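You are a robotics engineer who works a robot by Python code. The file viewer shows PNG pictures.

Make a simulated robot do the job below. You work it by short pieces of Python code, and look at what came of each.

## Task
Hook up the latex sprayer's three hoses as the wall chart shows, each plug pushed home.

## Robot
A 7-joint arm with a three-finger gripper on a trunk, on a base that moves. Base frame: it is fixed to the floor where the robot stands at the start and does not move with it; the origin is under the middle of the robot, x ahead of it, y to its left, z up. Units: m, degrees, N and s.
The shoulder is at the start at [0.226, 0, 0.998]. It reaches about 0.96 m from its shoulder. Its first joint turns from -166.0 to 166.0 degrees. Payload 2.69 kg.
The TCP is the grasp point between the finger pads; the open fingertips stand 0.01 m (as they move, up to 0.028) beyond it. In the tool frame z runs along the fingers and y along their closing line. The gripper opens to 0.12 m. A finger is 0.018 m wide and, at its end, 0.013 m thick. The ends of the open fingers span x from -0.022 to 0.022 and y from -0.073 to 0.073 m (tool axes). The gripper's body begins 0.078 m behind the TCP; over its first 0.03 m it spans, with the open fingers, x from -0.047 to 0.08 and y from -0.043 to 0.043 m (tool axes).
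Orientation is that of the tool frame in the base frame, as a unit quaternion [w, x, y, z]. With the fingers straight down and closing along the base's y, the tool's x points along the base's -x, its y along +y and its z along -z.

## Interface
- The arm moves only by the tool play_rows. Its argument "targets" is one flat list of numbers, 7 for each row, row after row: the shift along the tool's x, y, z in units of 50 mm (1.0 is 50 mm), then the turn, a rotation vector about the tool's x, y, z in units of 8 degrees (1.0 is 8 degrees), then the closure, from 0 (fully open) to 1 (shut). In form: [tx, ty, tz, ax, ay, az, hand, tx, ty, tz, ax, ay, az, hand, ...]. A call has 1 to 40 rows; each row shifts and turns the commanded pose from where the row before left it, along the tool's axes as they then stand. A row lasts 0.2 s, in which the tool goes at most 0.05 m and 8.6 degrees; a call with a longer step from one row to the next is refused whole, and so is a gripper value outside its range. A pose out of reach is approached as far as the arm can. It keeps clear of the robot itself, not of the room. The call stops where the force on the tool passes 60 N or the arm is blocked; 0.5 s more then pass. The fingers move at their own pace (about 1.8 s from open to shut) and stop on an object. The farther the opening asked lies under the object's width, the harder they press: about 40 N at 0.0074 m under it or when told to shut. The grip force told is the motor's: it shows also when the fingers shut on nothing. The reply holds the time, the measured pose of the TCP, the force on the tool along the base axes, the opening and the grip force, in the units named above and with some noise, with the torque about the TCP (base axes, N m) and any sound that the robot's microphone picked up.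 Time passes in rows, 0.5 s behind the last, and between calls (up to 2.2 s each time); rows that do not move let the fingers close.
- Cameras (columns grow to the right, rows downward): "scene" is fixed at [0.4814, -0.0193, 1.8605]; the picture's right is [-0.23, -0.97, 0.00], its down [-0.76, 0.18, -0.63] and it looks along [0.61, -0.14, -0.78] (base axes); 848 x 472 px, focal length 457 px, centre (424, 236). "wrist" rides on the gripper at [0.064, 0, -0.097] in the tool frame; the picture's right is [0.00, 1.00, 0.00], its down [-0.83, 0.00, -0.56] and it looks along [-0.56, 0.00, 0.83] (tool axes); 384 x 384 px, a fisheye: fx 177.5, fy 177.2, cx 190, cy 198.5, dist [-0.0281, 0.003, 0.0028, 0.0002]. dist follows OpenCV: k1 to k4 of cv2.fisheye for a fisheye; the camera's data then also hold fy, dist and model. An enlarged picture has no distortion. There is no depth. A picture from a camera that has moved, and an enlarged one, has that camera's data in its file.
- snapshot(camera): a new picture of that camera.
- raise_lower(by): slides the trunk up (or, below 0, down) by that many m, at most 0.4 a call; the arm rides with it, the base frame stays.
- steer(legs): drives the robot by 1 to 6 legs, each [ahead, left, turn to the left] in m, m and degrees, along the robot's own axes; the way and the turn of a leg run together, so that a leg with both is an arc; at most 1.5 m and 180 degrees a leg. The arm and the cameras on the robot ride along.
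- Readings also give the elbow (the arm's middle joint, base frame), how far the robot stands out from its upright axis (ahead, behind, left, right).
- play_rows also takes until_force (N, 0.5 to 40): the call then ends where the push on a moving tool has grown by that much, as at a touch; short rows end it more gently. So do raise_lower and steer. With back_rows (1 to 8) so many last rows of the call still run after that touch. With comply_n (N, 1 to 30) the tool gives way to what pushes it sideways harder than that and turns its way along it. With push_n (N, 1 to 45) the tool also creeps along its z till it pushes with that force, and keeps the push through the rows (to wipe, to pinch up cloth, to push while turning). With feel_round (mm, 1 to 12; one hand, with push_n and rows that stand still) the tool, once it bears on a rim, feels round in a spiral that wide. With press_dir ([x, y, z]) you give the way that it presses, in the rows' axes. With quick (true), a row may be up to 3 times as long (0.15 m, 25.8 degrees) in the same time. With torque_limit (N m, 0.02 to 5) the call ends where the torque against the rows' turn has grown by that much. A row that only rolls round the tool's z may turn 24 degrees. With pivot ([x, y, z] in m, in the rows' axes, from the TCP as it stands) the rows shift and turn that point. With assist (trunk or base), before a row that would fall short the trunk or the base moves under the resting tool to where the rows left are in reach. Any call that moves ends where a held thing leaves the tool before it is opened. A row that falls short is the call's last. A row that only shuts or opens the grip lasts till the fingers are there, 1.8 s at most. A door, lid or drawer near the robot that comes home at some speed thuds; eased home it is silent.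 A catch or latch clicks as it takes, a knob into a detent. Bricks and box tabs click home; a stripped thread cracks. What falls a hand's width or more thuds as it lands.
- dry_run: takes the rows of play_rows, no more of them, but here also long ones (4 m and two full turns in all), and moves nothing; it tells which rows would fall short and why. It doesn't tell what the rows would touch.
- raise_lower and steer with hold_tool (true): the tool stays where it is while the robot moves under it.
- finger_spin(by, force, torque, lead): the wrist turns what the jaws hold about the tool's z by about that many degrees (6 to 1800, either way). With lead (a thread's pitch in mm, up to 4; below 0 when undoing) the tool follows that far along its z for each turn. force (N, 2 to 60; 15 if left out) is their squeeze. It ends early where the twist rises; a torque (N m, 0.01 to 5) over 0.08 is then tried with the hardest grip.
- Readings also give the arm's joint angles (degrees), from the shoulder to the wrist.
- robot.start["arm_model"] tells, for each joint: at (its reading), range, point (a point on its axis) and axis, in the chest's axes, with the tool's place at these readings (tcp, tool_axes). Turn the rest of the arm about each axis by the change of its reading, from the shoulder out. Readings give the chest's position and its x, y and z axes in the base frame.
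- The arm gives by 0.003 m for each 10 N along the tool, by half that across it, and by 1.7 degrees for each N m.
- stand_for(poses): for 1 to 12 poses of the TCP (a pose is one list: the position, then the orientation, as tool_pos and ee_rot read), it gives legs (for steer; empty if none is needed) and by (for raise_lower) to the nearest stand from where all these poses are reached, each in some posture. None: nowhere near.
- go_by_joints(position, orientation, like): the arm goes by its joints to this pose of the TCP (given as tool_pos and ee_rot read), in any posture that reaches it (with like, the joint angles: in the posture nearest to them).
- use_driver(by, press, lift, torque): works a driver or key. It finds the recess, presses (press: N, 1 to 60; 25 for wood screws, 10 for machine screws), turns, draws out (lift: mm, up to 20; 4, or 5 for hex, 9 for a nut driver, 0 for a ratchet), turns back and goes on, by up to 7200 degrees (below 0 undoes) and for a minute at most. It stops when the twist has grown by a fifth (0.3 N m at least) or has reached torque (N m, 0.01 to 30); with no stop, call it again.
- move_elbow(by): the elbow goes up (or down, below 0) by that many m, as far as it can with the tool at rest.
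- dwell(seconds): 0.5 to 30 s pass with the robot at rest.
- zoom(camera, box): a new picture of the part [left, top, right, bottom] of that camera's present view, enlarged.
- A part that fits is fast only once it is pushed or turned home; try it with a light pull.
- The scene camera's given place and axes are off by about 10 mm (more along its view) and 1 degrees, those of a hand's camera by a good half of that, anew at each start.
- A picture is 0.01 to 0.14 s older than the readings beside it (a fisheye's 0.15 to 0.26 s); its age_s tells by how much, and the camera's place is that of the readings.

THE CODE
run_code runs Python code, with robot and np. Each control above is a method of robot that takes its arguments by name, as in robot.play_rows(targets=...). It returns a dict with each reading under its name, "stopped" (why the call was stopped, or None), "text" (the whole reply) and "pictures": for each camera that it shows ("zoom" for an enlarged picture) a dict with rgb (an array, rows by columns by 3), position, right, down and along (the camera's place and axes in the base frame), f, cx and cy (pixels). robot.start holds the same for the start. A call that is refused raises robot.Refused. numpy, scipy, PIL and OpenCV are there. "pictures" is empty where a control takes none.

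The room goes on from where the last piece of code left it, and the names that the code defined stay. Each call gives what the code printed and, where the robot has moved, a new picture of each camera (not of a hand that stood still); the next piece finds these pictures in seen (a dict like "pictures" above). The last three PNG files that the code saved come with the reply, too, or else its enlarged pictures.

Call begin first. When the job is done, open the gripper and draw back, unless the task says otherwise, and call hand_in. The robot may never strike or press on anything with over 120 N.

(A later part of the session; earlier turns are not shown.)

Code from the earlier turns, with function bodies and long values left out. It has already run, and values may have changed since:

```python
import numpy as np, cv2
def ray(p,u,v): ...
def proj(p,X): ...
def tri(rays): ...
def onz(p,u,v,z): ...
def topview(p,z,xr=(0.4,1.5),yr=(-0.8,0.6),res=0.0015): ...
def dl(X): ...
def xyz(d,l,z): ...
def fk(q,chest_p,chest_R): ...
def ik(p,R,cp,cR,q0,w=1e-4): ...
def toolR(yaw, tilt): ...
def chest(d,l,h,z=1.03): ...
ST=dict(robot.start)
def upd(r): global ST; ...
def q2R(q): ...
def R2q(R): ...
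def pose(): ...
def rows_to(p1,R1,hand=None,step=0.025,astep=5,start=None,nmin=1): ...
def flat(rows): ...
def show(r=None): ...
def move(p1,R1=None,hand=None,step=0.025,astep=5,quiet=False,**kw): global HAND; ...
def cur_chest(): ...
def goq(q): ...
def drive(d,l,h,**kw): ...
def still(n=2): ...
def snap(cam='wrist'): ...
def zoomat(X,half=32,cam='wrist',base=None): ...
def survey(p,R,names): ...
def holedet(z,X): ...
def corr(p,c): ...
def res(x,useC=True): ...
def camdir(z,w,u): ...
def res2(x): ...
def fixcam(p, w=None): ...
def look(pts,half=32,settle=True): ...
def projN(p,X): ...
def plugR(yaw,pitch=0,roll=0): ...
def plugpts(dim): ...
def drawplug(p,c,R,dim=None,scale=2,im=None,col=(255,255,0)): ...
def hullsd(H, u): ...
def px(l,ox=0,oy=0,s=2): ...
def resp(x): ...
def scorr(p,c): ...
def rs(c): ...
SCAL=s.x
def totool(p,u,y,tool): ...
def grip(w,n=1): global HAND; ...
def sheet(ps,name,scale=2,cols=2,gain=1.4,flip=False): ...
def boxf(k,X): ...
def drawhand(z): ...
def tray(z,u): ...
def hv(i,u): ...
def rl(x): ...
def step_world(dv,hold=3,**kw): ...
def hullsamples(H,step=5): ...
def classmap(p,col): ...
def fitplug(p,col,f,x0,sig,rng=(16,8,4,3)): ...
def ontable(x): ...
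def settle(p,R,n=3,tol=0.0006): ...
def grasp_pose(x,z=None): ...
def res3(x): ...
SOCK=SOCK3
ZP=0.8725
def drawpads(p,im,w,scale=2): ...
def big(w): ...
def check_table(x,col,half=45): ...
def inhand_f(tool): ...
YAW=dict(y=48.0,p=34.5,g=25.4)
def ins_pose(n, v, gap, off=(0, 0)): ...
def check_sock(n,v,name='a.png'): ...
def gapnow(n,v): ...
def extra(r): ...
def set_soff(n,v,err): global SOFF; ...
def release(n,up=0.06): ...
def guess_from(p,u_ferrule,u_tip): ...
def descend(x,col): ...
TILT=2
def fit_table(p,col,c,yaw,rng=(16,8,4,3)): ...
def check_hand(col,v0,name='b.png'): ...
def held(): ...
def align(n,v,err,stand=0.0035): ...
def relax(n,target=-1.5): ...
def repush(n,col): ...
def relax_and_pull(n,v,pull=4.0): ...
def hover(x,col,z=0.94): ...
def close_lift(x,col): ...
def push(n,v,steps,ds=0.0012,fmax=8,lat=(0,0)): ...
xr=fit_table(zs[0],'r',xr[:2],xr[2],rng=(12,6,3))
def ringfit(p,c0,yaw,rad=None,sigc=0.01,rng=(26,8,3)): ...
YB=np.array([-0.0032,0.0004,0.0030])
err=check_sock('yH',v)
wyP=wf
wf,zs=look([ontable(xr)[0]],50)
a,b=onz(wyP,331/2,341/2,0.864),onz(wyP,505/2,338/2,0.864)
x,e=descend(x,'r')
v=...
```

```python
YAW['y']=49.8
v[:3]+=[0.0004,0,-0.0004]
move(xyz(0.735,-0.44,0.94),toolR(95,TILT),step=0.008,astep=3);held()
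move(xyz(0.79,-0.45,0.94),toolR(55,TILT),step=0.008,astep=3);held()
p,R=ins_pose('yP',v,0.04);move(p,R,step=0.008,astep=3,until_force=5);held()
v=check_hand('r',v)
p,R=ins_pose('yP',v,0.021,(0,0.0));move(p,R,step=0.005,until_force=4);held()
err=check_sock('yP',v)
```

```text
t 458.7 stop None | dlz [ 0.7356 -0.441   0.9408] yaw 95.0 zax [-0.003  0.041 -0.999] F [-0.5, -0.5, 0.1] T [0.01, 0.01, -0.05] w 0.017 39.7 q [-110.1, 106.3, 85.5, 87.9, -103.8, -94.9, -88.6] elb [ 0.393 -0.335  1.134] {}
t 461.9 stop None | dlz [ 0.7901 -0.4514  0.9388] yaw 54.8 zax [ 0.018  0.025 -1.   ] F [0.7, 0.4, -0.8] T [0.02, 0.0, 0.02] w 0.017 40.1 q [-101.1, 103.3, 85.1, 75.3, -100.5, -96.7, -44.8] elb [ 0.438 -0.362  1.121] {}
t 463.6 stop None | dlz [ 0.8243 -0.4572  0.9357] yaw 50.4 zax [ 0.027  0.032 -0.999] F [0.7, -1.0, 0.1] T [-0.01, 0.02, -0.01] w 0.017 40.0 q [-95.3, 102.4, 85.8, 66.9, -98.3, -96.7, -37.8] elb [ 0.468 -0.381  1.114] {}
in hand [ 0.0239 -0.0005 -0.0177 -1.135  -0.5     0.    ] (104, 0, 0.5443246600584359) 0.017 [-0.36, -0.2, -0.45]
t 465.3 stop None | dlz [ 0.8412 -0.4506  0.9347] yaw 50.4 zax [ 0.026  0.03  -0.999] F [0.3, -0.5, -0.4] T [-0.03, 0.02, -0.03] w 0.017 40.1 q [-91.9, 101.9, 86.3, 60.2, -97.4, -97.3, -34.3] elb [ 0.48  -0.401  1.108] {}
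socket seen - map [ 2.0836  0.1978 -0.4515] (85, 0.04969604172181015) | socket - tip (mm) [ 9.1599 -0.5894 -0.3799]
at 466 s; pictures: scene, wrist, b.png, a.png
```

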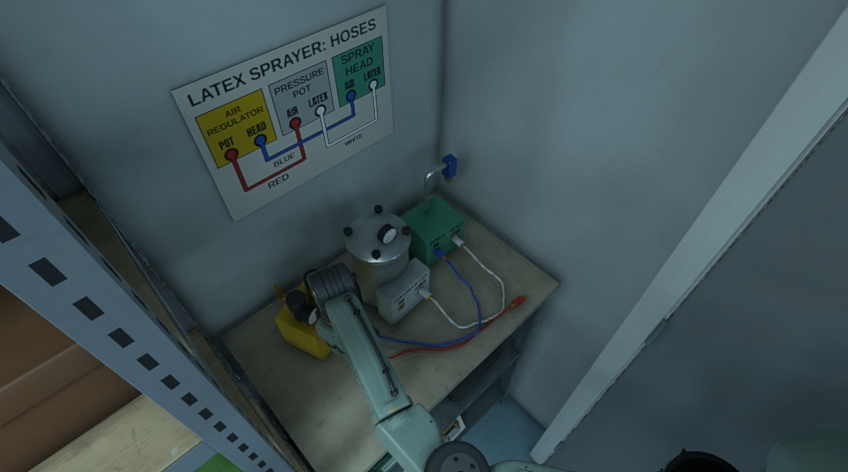

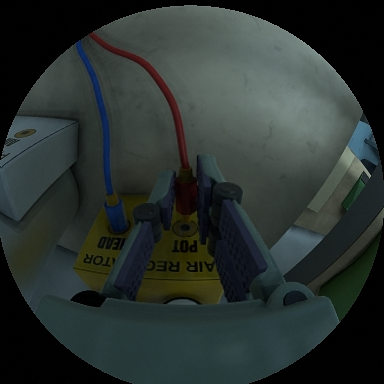

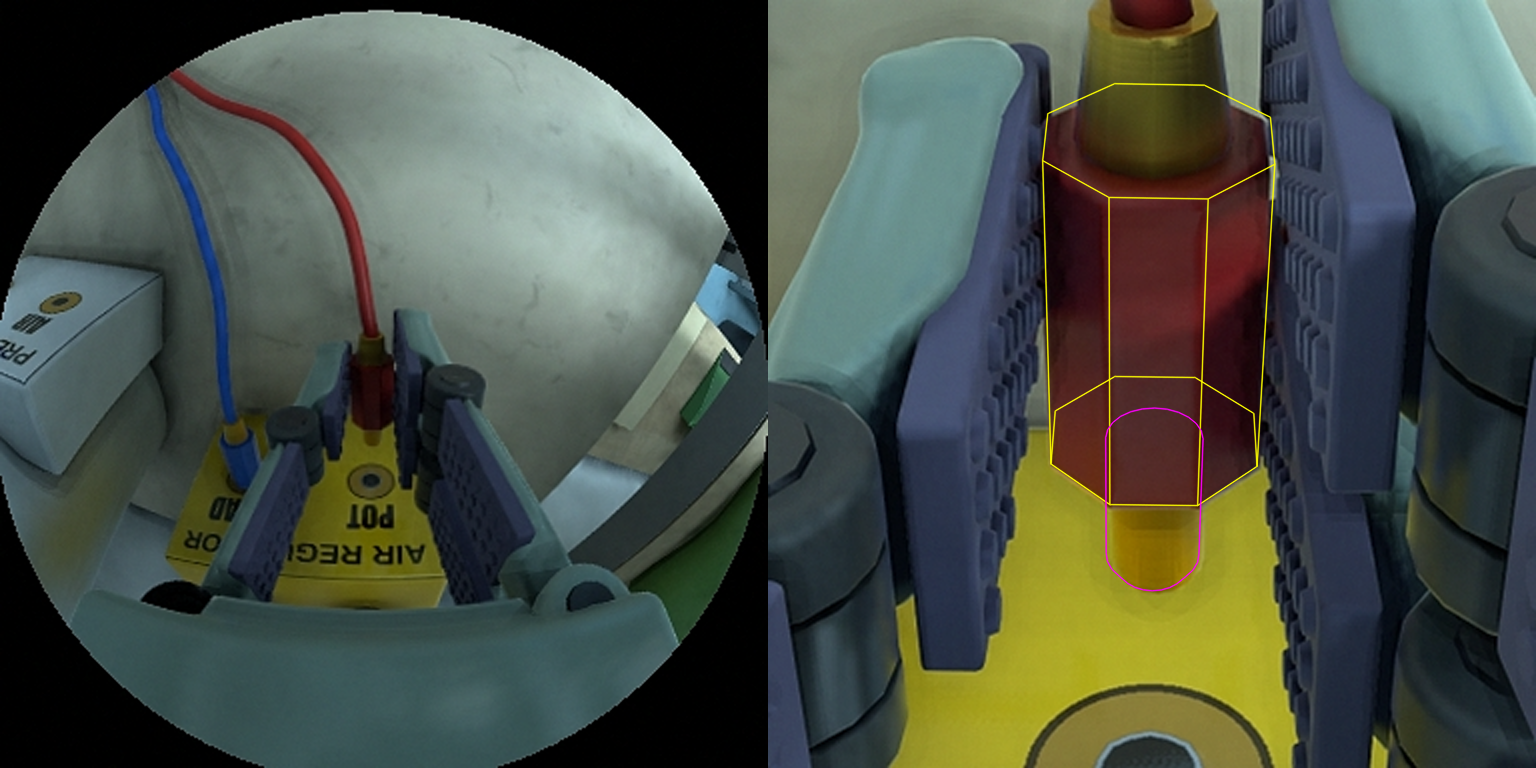

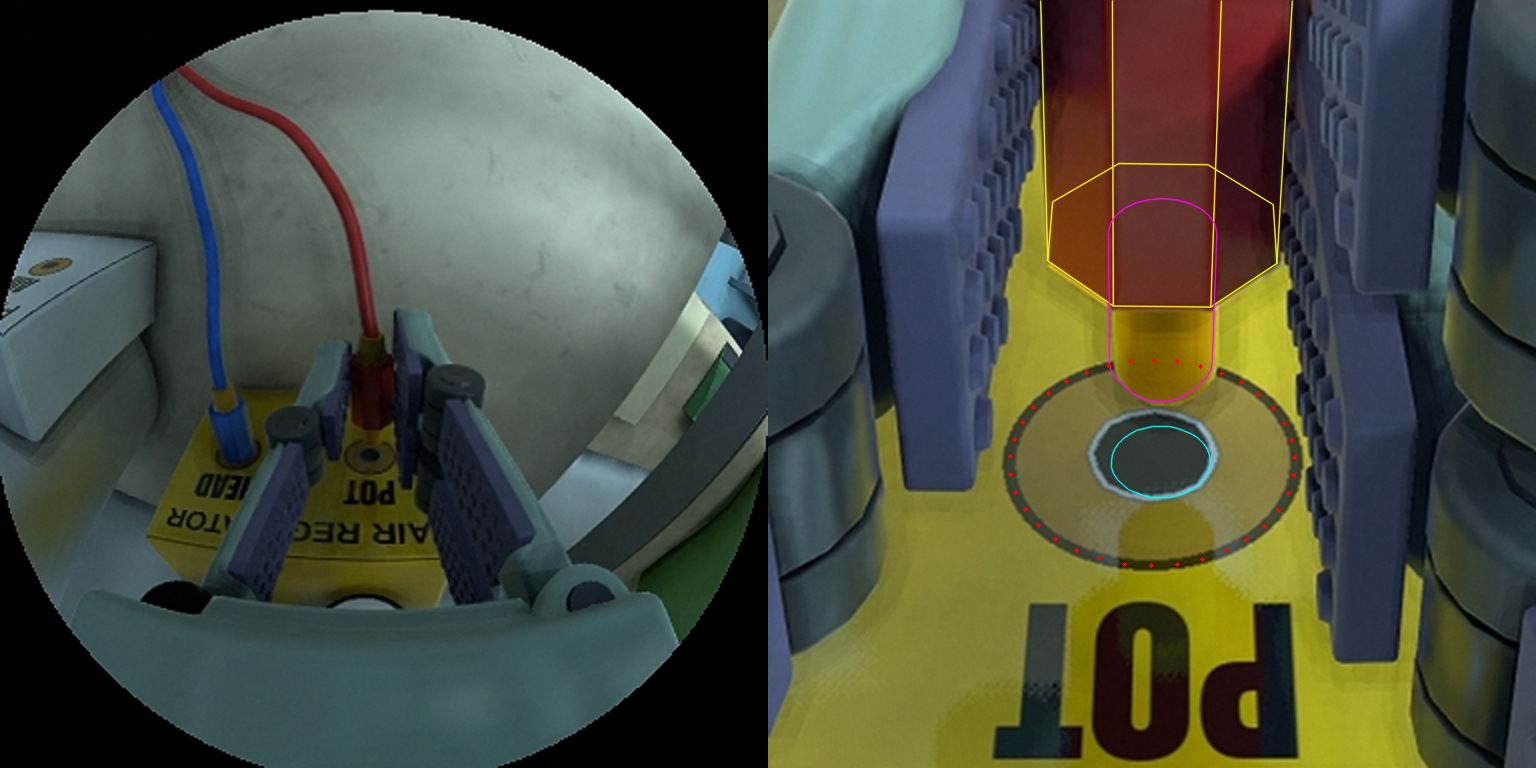

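```python
v[:3]+=[0.0003,0,-0.0003]
err=check_sock('yP',v)
err=align('yP',v,err,0.003)
set_soff('yP',v,err)
r=push('yP',v,6,0.0011,4,lat=(err[1]*0.5,err[2]*0.5))
err=check_sock('yP',v)
```

```text
socket seen - map [ 2.1044  0.1309 -0.4996] (85, 0.047333939862923696) | socket - tip (mm) [ 8.8143 -0.5827 -0.2299]
socket seen - map [ 1.6969  0.4063 -0.7269] (84, 0.038767599419499595) | socket - tip (mm) [4.5491 0.2295 0.7428]
socket seen - map [1.6606 1.0179 0.0621] (84, 0.04631137275616648) | socket - tip (mm) [ 3.7135 -0.2271 -0.2681]
[16.5  0.7 -0.5] [-0.  -0.1 -0.4] [-0.    0.04  0.03] 0.017 []
[16.5  0.7 -0.6] [ 0.1  0.1 -0.5] [-0.04 -0.01 -0.02] 0.017 []
[14.   0.  -1.2] [-0.4 -0.2 -0.3] [0.04 0.02 0.  ] 0.017 []
[12.6 -0.9 -0.3] [-0.2 -0.4 -0.1] [-0.01 -0.01  0.04] 0.017 []
[12.  -0.7 -0.5] [-0.9 -1.5  0.3] [-0.02 -0.03 -0.03] 0.017 []
[11.2  1.6  0.4] [-2.1 -1.6 -0. ] [-0.04  0.05 -0.06] 0.017 []
socket seen - map [ 1.8837 -0.456  -0.5536] (70, 0.03578651474595452) | socket - tip (mm) [-2.612   0.253  -0.1147]
at 474 s; pictures: scene, wrist, a.png
```

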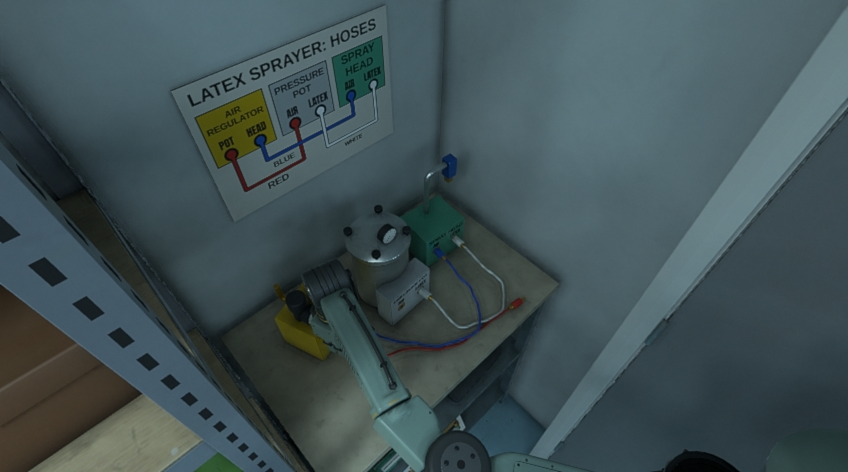

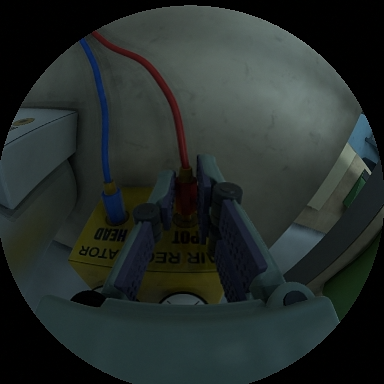

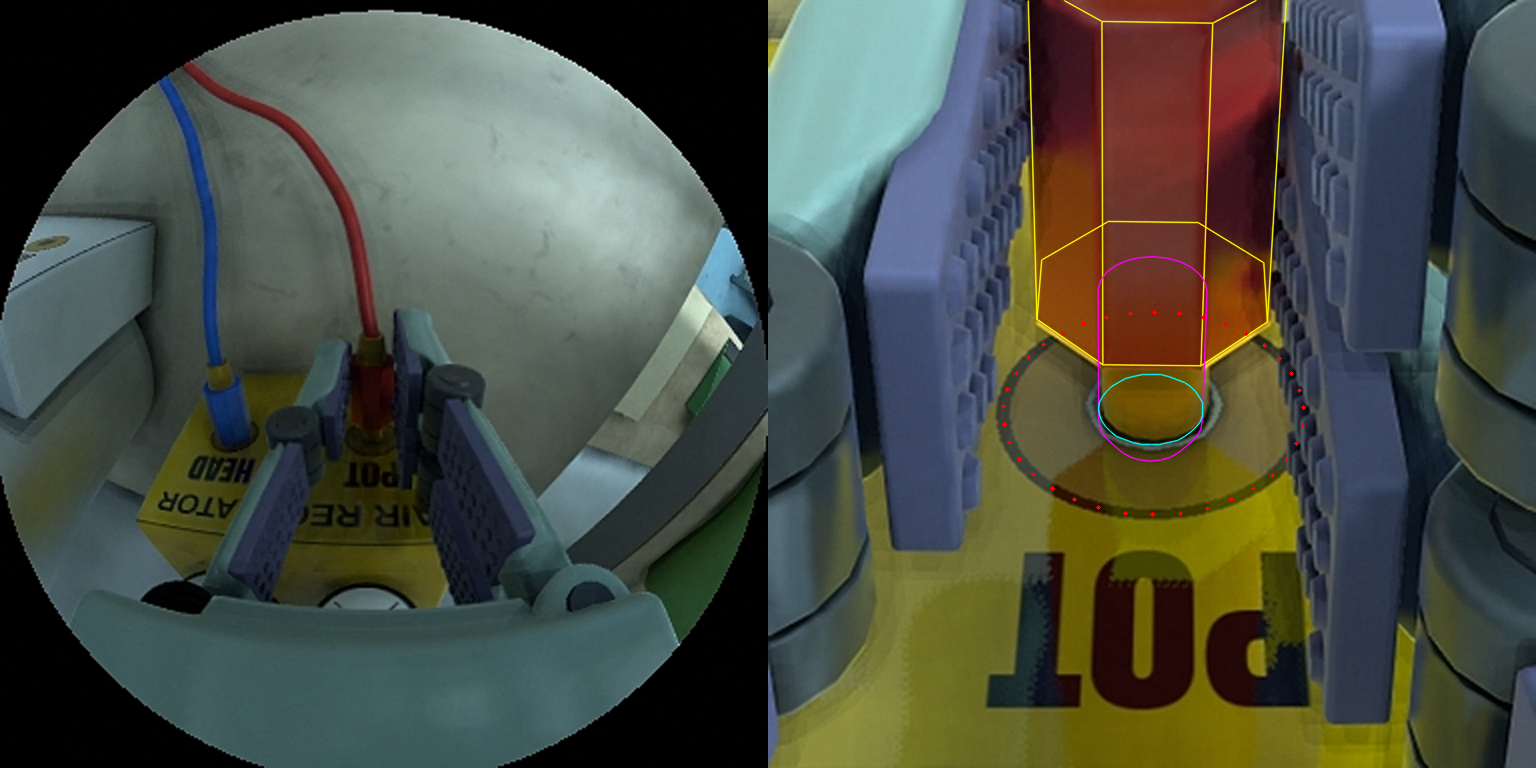

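```python
r=push('yP',v,24,0.001,19)
err=check_sock('yP',v)
```

```text
[10.8  1.5  0.4] [-2.4 -1.5  0.4] [-0.04  0.05 -0.04] 0.017 []
[10.1  0.3  0.1] [-3.9 -1.6  0.2] [-0.02  0.02 -0.05] 0.017 []
[ 8.4  1.2 -1.1] [-3.3 -1.7 -0.1] [-0.04  0.07 -0.05] 0.017 []
[ 8.5  0.3 -0.5] [-3.3 -0.5 -0. ] [-0.01  0.04 -0.01] 0.017 []
[ 8.   0.2 -0.4] [-4.2 -0.1 -0.2] [-0.02  0.07  0.06] 0.017 []
[ 6.5 -0.5  0.2] [-5.9 -0.1 -0.3] [-0.02  0.1   0.01] 0.017 []
[ 6.  -0.5  0.1] [-7.2 -0.5 -0.3] [-0.03  0.19 -0.06] 0.017 []
[ 5.1  1.3 -0.4] [-10.5   0.5  -0.3] [ 0.    0.21 -0.01] 0.017 []
[ 4.8  1.2 -0.5] [-11.2   0.6  -0.5] [0.01 0.22 0.01] 0.017 []
[ 4.6  1.7 -0.4] [-13.3  -0.6  -0.2] [-0.02  0.24 -0.05] 0.017 []
[ 2.3  1.4 -0.3] [-10.3  -1.2  -0.8] [-0.03  0.19 -0.01] 0.017 []
[ 1.1  1.6 -0.4] [-10.2   0.   -0.1] [0.01 0.22 0.07] 0.017 ['heard: snap']
[-0.1  1.1 -0.6] [-10.1   0.5  -0.3] [0.   0.2  0.04] 0.017 []
[-0.3  1.  -0.7] [-12.4   0.8  -0.4] [0.03 0.24 0.01] 0.017 []
[-0.4  1.1 -0.7] [-15.8   0.2  -0.8] [0.04 0.22 0.05] 0.017 []
[-0.4  1.1 -0.7] [-19.5   0.9  -0.3] [-0.02  0.24  0.08] 0.017 []
socket seen - map [ 2.762  -0.0764  0.3015] (48, 0.028544890732073305) | socket - tip (mm) [-13.2987   0.1526  -0.179 ]
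at 489 s; pictures: scene, wrist, a.png
```

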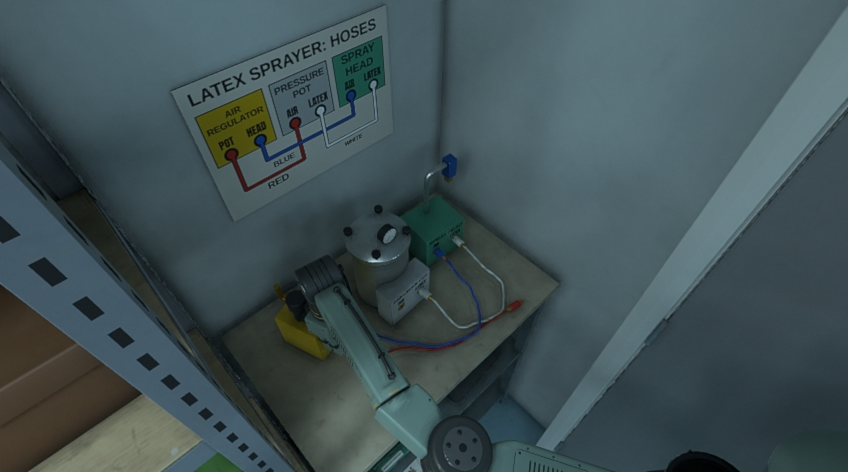

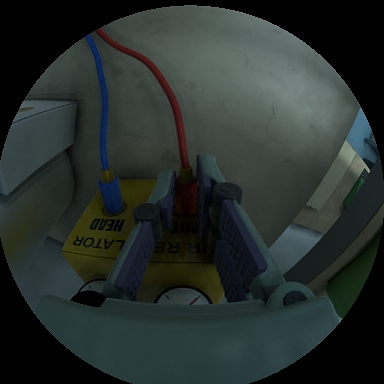

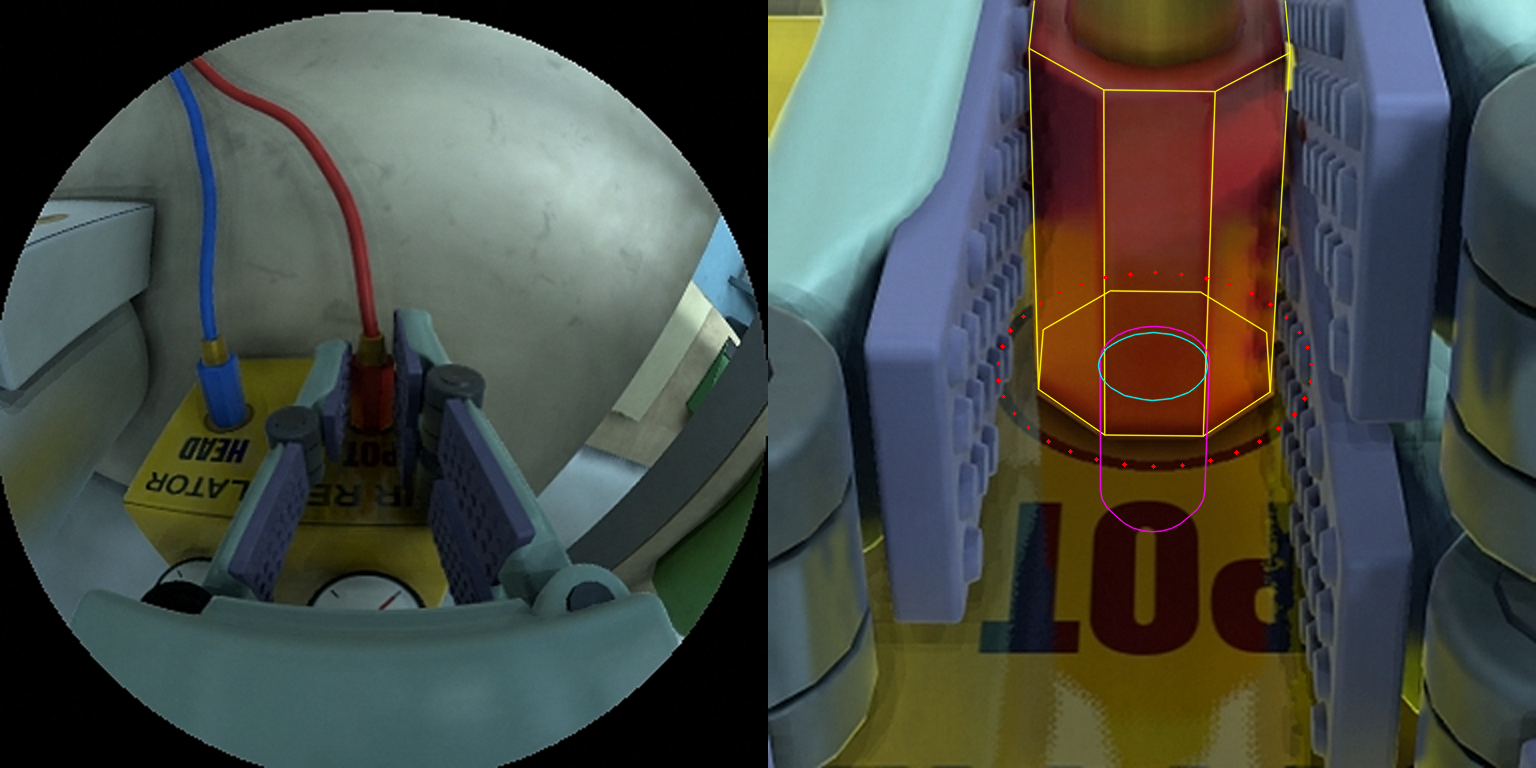

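```python
repush('yP','r');relax_and_pull('yP',v);release('yP')
wf,zs=look([SOCK['yP']-plugR(YAW['y'])[:,0]*0.012],32);sheet([wf,zs[0]],'b.png')
move(xyz(0.75,-0.50,1.0),toolR(40,TILT))
move(xyz(0.72,-0.70,1.0),toolR(-10,TILT))
move(xyz(0.70,-0.77,0.97),toolR(-65,TILT))
wf,zs=look([xyz(0.70,-0.82,ZP)],70);sheet([wf,zs[0]],'a.png')
```

```text
relaxed [-1.3 -0.9 -2.9] [-0.4  1.  -0.6]
regrip 0.0166 [2.8 0.7 0.2]
[2.8 0.7 0.2] [-4.4  1.1 -0.3] [0.01 0.05 0.07] 0.0166 []
[2.7 0.7 0.1] [-9.2  1.3 -0.2] [-0.01  0.09  0.09] 0.0166 []
[2.7 0.6 0.2] [-15.2   1.8  -0. ] [0.07 0.2  0.13] 0.0166 []
[2.7 0.7 0.2] [-19.7   2.3   0.2] [0.05 0.33 0.18] 0.0166 []
relaxed [-2.8 -0.7 -0.1] [2.7 0.6 0.4]
pull [2.7 0.5 0.4] [ 0.2 -0.4 -0.2] []
pull [2.7 0.6 0.5] [2.8 0.5 0. ] []
pull [2.8 0.5 0.5] [6.5 0.3 0. ] []
end [2.7 0.5 0.4] [-4.3  1.   0.4]
t 509.4 stop None | dlz [ 0.84   -0.4519  0.9962] yaw 50.6 zax [ 0.02   0.023 -1.   ] F [0.1, -0.2, 0.9] T [-0.05, 0.01, 0.03] w 0.0344 0.1 q [-89.1, 106.4, 84.0, 53.5, -99.0, -102.9, -31.7] elb [ 0.487 -0.417  1.136] {}
t 511.3 stop None | dlz [ 0.7481 -0.4995  0.9989] yaw 39.9 zax [ 0.028  0.027 -0.999] F [-0.7, -0.2, -0.1] T [0.01, -0.03, 0.0] w 0.0344 0.1 q [-103.9, 107.7, 78.6, 84.9, -105.5, -100.6, -39.0] elb [ 0.419 -0.36   1.145] {}
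t 513.7 stop None | dlz [ 0.7223 -0.7001  1.0007] yaw -10.1 zax [ 0.032 -0.003 -0.999] F [0.0, -0.1, -0.7] T [0.01, 0.02, -0.01] w 0.0344 0.1 q [-87.1, 106.4, 75.0, 93.3, -107.1, -101.7, -15.1] elb [ 0.494 -0.424  1.139] {}
t 516.3 stop None | dlz [ 0.6977 -0.7694  0.971 ] yaw -65.1 zax [ 0.013 -0.032 -0.999] F [-0.2, 0.2, -0.3] T [0.02, 0.01, 0.02] w 0.0344 0.2 q [-80.1, 103.5, 76.6, 96.4, -106.4, -99.6, 30.8] elb [ 0.519 -0.458  1.127] {}
at 517 s; pictures: scene, wrist, b.png, a.png
```

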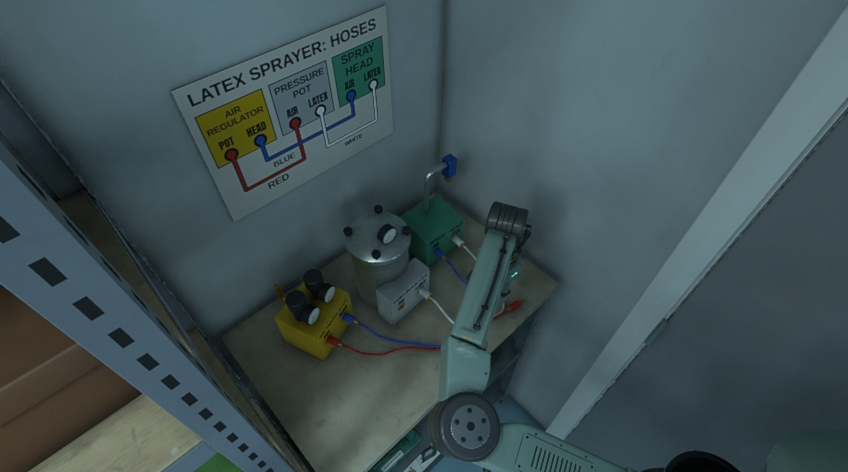

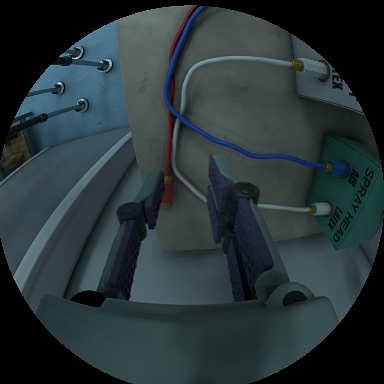

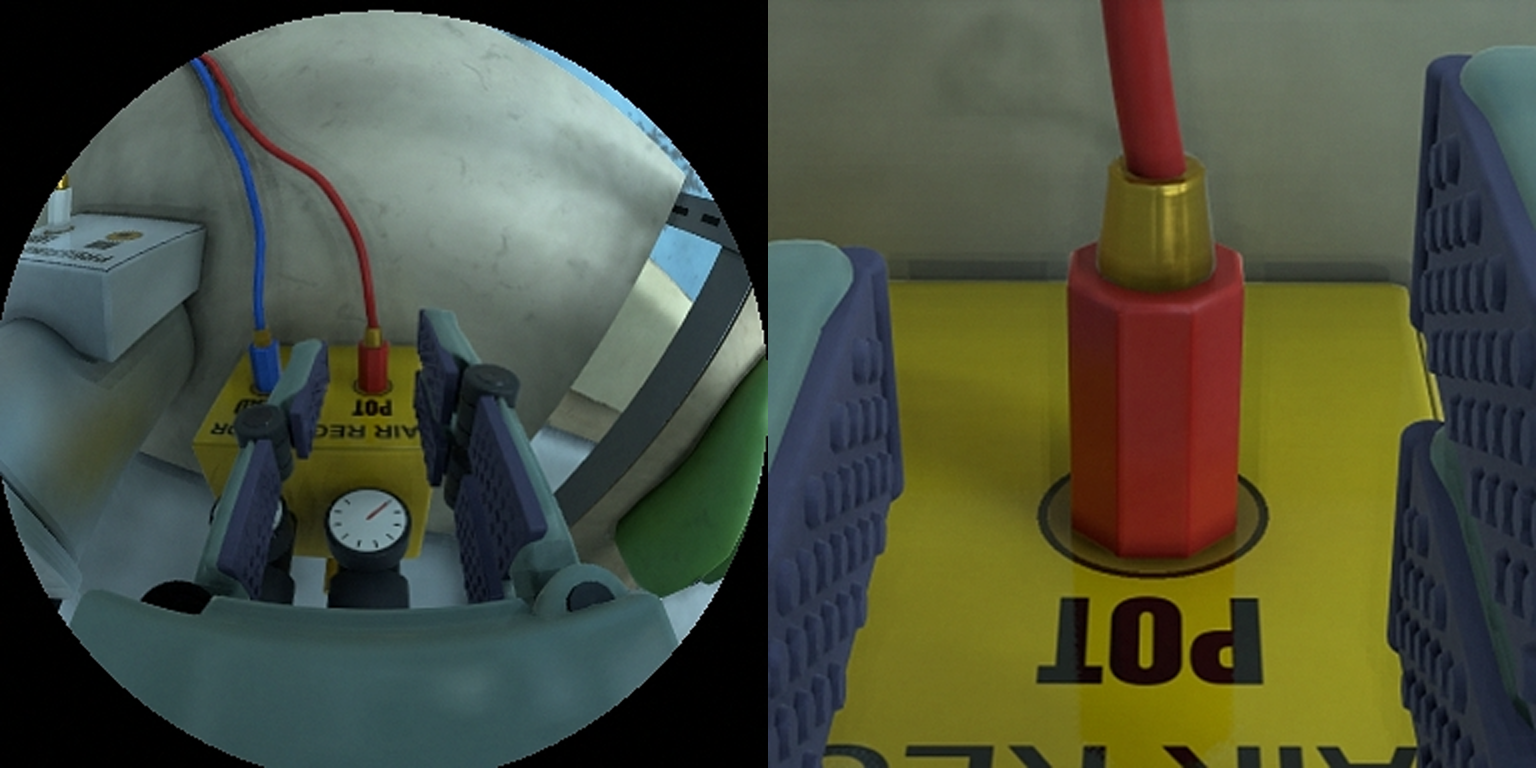

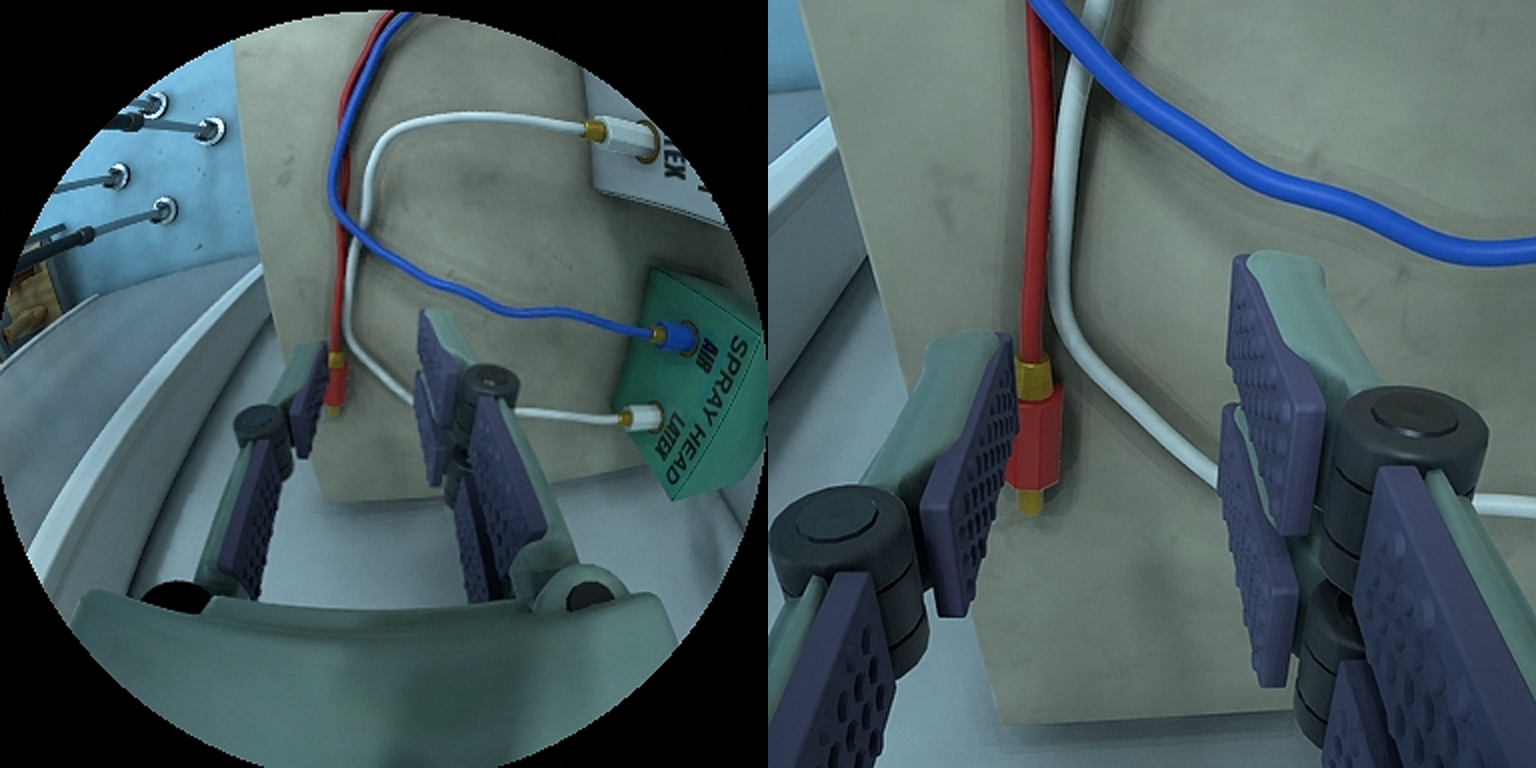

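```python
x=guess_from(zs[0],((1034-768)/2,358/2),((1030-768)/2,514/2));print(x,dl(ontable(x)[0]))
grip(0.028)
x=hover(x,'r',0.94)
wf,zs=look([ontable(x)[0]-plugR(x[2])[:,0]*0.025],55);z=zs[0]
im=drawplug(z,*ontable(x));c,Rp=ontable(x)
for xx in np.arange(-0.06,0.021,0.01):
    for yy in np.arange(-0.03,0.041,0.01):
        u=(proj(z,c+Rp@[xx,yy,-0.005])+.5)*2;cv2.circle(im,(int(u[0]),int(u[1])),2,(255,255,0) if abs(xx)>1e-6 and abs(yy)>1e-6 else (0,255,255),-1)
sheet([big(wf),im],'a.png',1,2,1)
```

```text
[  0.9995  -0.3887 -70.1001   0.8725   0.    ] [ 0.664  -0.8422  0.8725]
t 518.4 stop None | dlz [ 0.669  -0.8196  0.9392] yaw -70.0 zax [ 0.011 -0.032 -0.999] F [0.1, 0.5, -0.1] T [0.0, -0.03, 0.02] w 0.0283 0.1 q [-75.4, 101.7, 78.7, 101.0, -104.7, -96.8, 27.3] elb [ 0.533 -0.482  1.112] {}
plug [  0.9983  -0.3867 -69.8266   0.8725   0.    ] [ 0.6639 -0.8399  0.8725] (111, 49, 0.541588664561047)
at 519 s; pictures: scene, wrist, a.png
```

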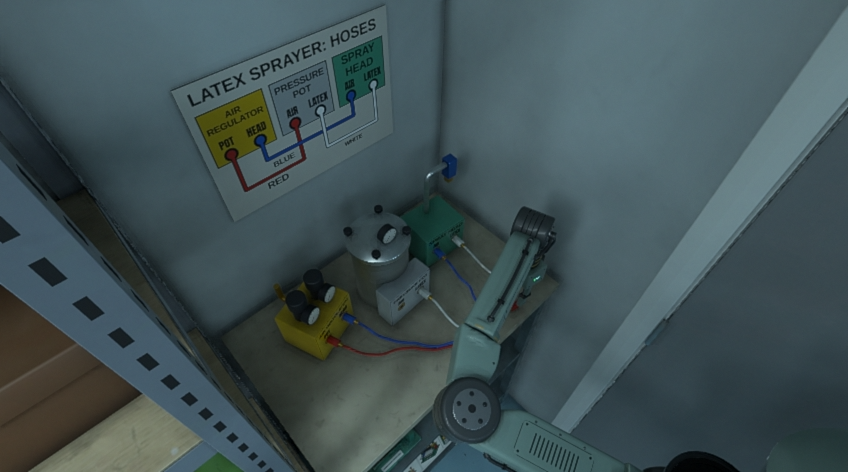

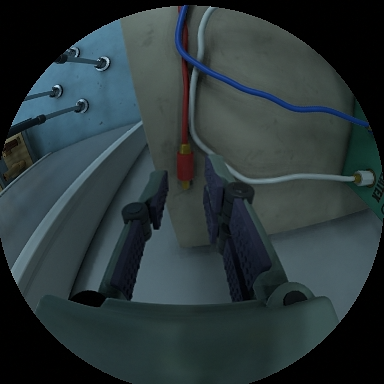

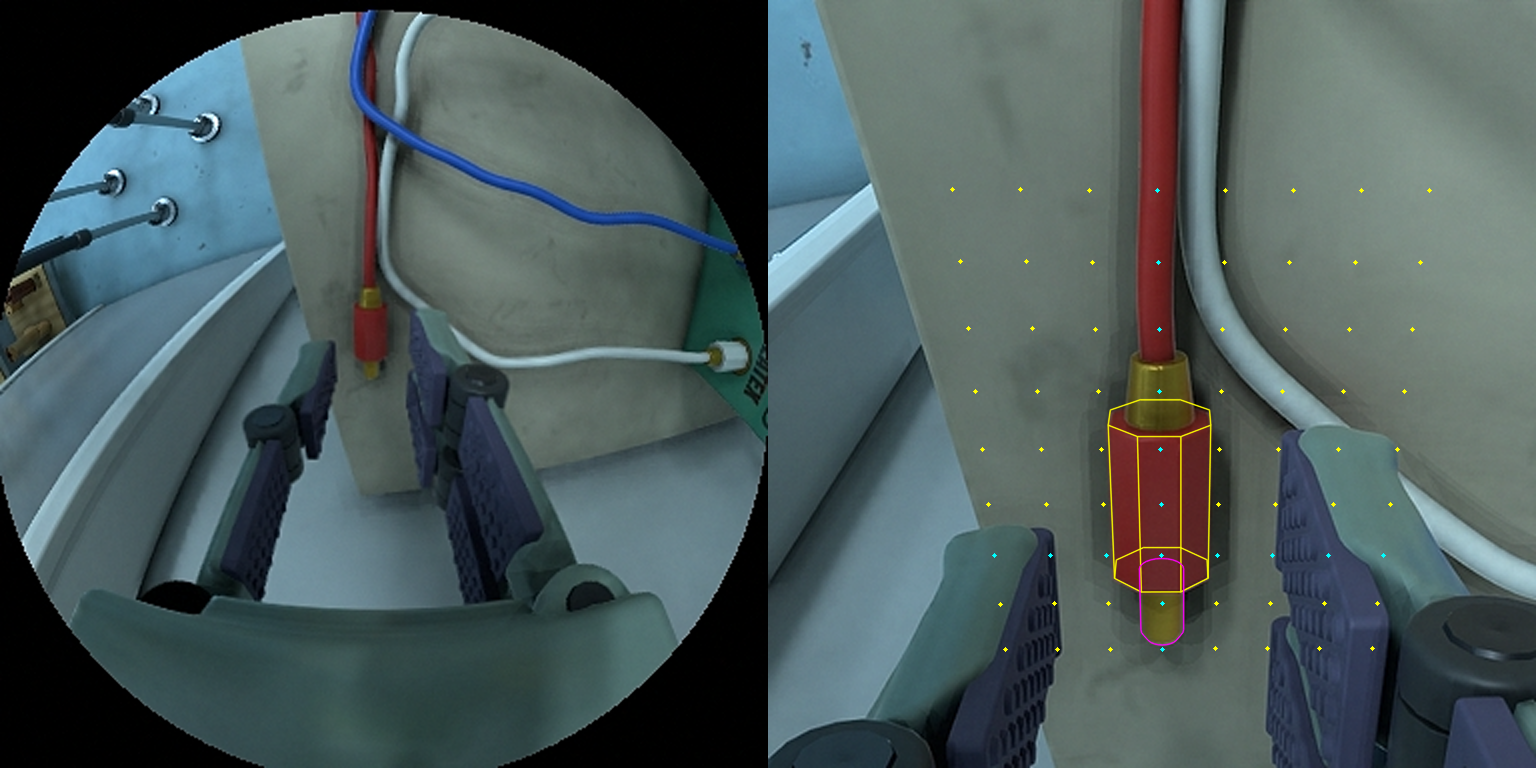

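```python
grip(0.024);BACK=-0.0025
x,e=descend(x,'r')
import shutil;shutil.copy('a.png','c.png')
grip(0.011,1);still(3);show()
Rp=plugR(x[2]);tp,Rt=pose()
step_world([0,0,0.0015],hold=1)
t2=tp+Rp@[0.035,0.009,0];move(t2+[0,0,0.002],Rt,step=0.003,until_force=6)
wf,zs=look([ontable(x)[0]+Rp@[0.02,0.009,0]],55);sheet([wf,zs[0]],'a.png');print(ST['text'])
```

```text
plug [  0.9974  -0.3869 -69.8066   0.8725   0.    ] [ 0.6631 -0.8396  0.8725] (112, 48, 0.8351966252592575)
t 523.4 stop None | dlz [ 0.663  -0.843   0.8898] yaw -69.9 zax [ 0.012 -0.035 -0.999] F [0.0, -0.9, -0.6] T [-0.01, 0.02, -0.01] w 0.0244 0.1 q [-72.9, 99.0, 83.0, 102.5, -101.2, -92.8, 24.4] elb [ 0.543 -0.498  1.09 ] {}
plug [  0.9978  -0.3865 -69.9319   0.8725   0.    ] [ 0.6636 -0.8395  0.8725] (101, 45, 0.5940954269983365)
err [-1.2575  0.1119 -0.1   ] [0.0, 0.44, 0.13]
plug [  0.9997  -0.3878 -69.5139   0.8725   0.    ] [ 0.6646 -0.8415  0.8725] (104, 42, 0.7188948808472162)
err [-0.0757 -0.2136 -0.6   ] [-0.3, 0.16, 0.22]
t 526.5 stop None | dlz [ 0.6631 -0.8434  0.8911] yaw -69.9 zax [ 0.015 -0.027 -1.   ] F [-0.8, 0.6, -0.8] T [-0.01, 0.0, 0.01] w 0.0167 23.2 q [-72.9, 99.1, 83.1, 102.7, -100.9, -92.9, 24.2] elb [ 0.546 -0.495  1.088] {}
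t 530.4 stop stopped in row 13: the force on the tool changed by as much as was asked; the commanded pose now lies on the row's line, as far along as the tool got | dlz [ 0.6678 -0.8749  0.8926] yaw -69.9 zax [ 0.012 -0.021 -1.   ] F [-1.0, 5.7, -0.5] T [0.15, 0.0, -0.04] w 0.0167 23.0 q [-67.6, 99.2, 84.1, 98.9, -100.2, -92.9, 22.9] elb [ 0.553 -0.528  1.095] {}
clock: 530.9
tool_pos: [1.0192, -0.4148, 0.8926]
ee_rot: [0.011, 0.573, 0.82, -0.005]
force: [-1.4, 4.8, 0.2]
mean force: [-0.87, 5.24, 0.28]
torque: [0.11, 0.03, -0.05]
gripper_width: 0.0167
grasp_force: 22.9
joint angles: [-67.7, 99.2, 84.1, 98.9, -100.2, -92.9, 22.9]
elbow: [0.7446, -0.1737, 1.0947]
trunk travel left (down, up): [-0.61, 0.003]
robot x, y, heading: [0.2865, -0.3779, -14.5]
stands out: [0.768, 0.306, 0.384, 0.306]
chest position: [0.4067, -0.4091, 1.0332]
chest axes: [[0.9669, -0.2552, 0.0001], [0.2552, 0.9669, -0.0003], [-0.0001, 0.0003, 1.0]]
at 531 s; pictures: scene, wrist, c.png, a.png
```

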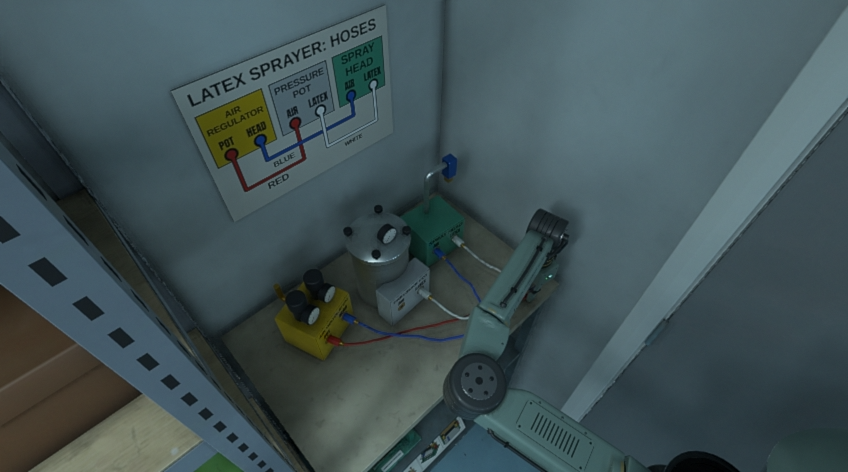

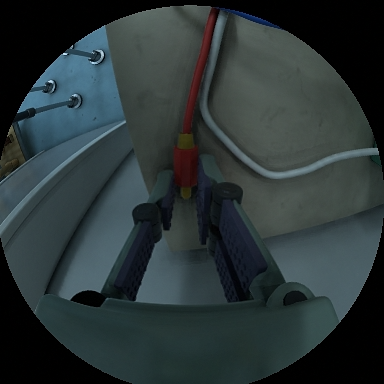

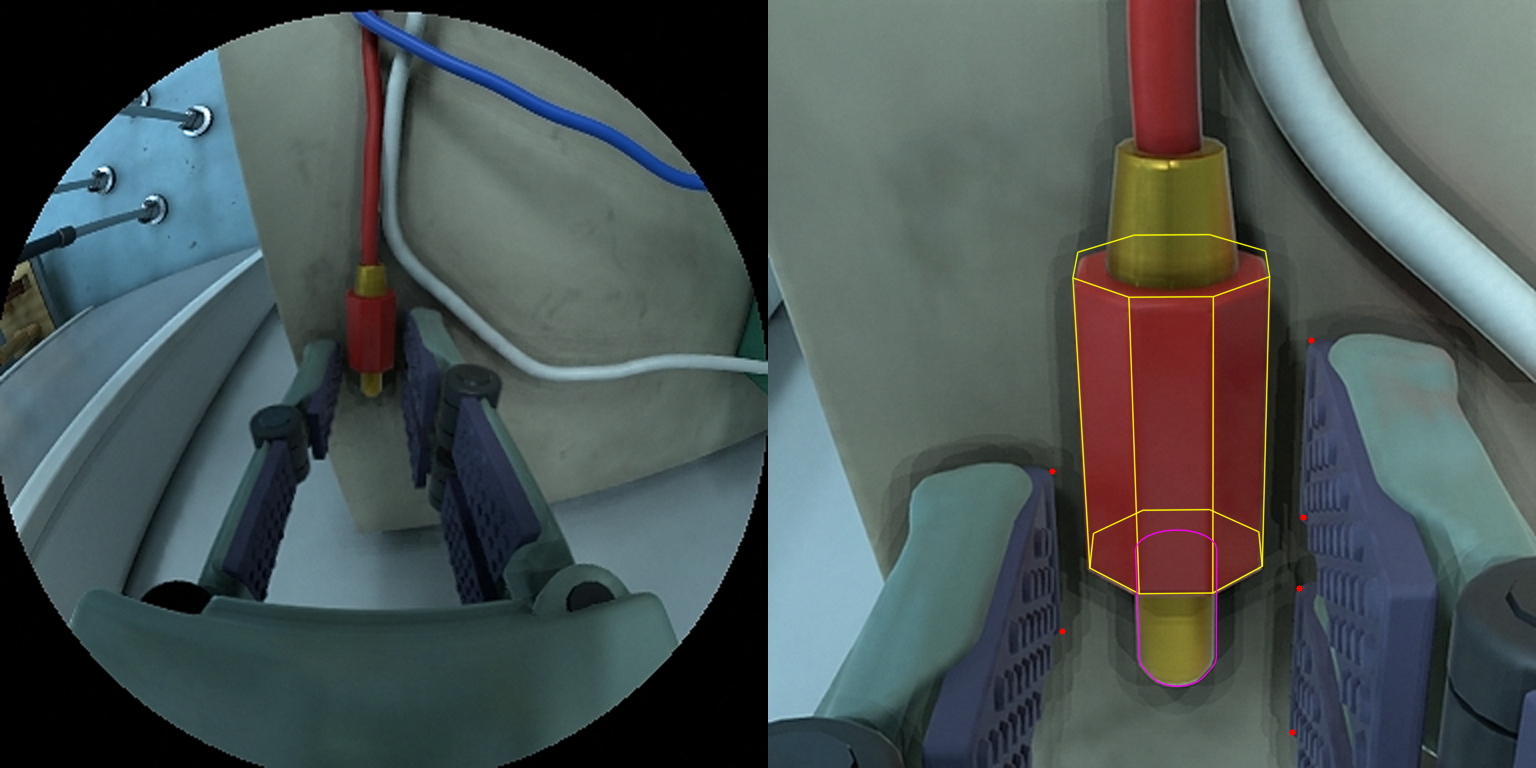

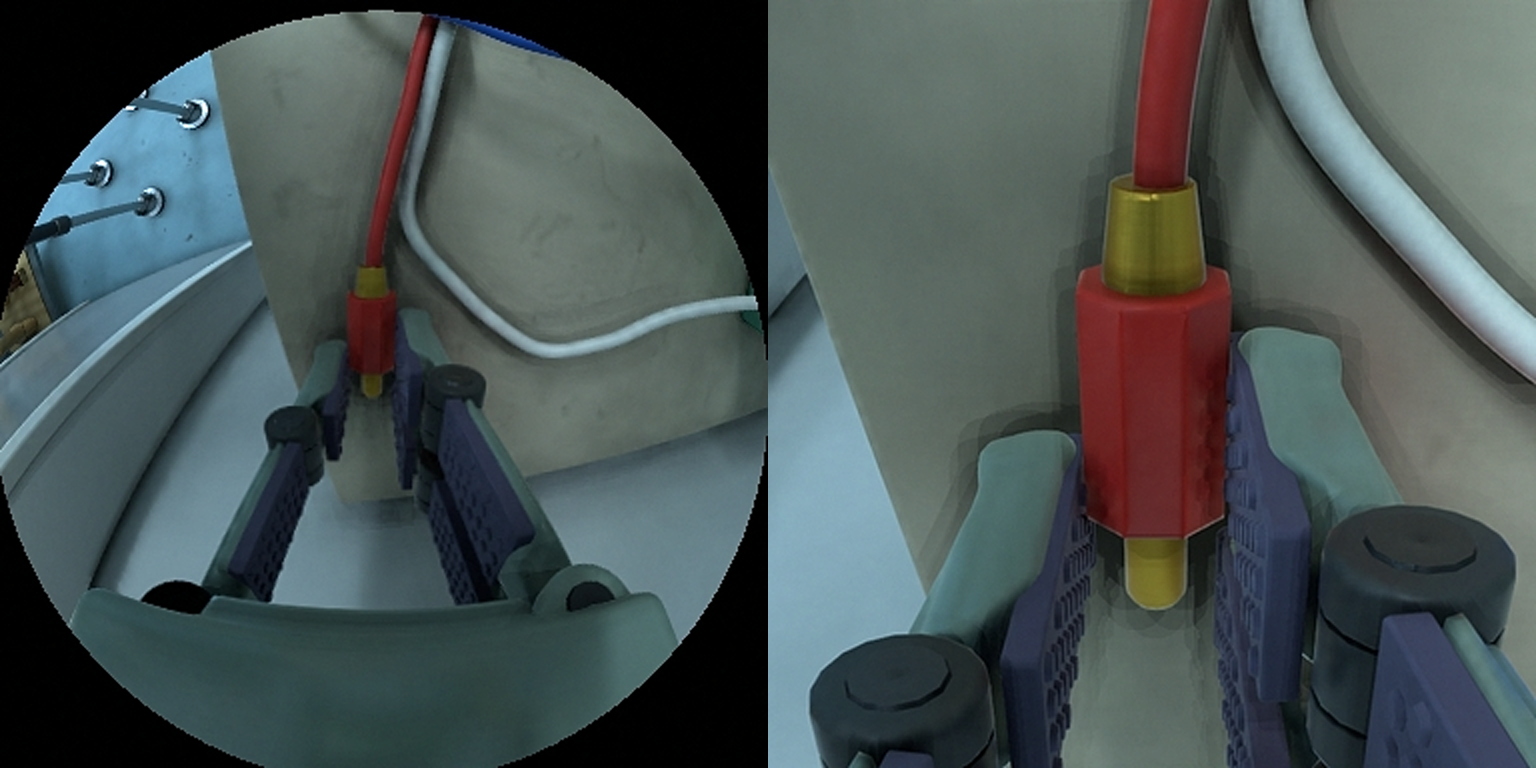

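```python
for i in range(6):
    r=step_world(Rp@[-0.0012,0,0]);print(r['mean force'])
    if np.hypot(*r['mean force'][:2])<0.6: break
step_world(Rp@[-0.001,0,0]+[0,0,-0.002])
x[:2]+=(pose()[0]-tp)[:2]
grip(0.025);still(2)
wf,zs=look([ontable(x)[0]-plugR(x[2])[:,0]*0.025],60);z=zs[0];x=fit_table(z,'r',x[:2],x[2],rng=(30,16,8,4,3))
im=drawplug(z,*ontable(x));c,Rp=ontable(x)
for xx in np.arange(-0.06,0.021,0.01):
    for yy in np.arange(-0.03,0.041,0.01):
        u=(proj(z,c+Rp@[xx,yy,-0.005])+.5)*2;cv2.circle(im,(int(u[0]),int(u[1])),2,(255,255,0) if abs(xx)>1e-6 and abs(yy)>1e-6 else (0,255,255),-1)
sheet([big(wf),im],'a.png',1,2,1)
sz=zoomat(SOCK['yP']+[0,-0.015,0],20,'scene',base=scorr(snap('scene'),SCAL));sheet([sz],'b.png',1,1)
```

```text
[-0.84, 4.34, 0.53]
[-0.81, 4.01, -0.01]
[-0.43, 3.21, -0.03]
[-0.4, 2.93, -0.3]
[-0.55, 2.04, -0.15]
[-0.58, 1.73, -0.22]
plug [  1.0079  -0.3906 -72.2518   0.8725   0.    ] [ 0.6702 -0.8481  0.8725] (83, 37, 0.6150243940069231)
at 539 s; pictures: scene, wrist, a.png, b.png
```

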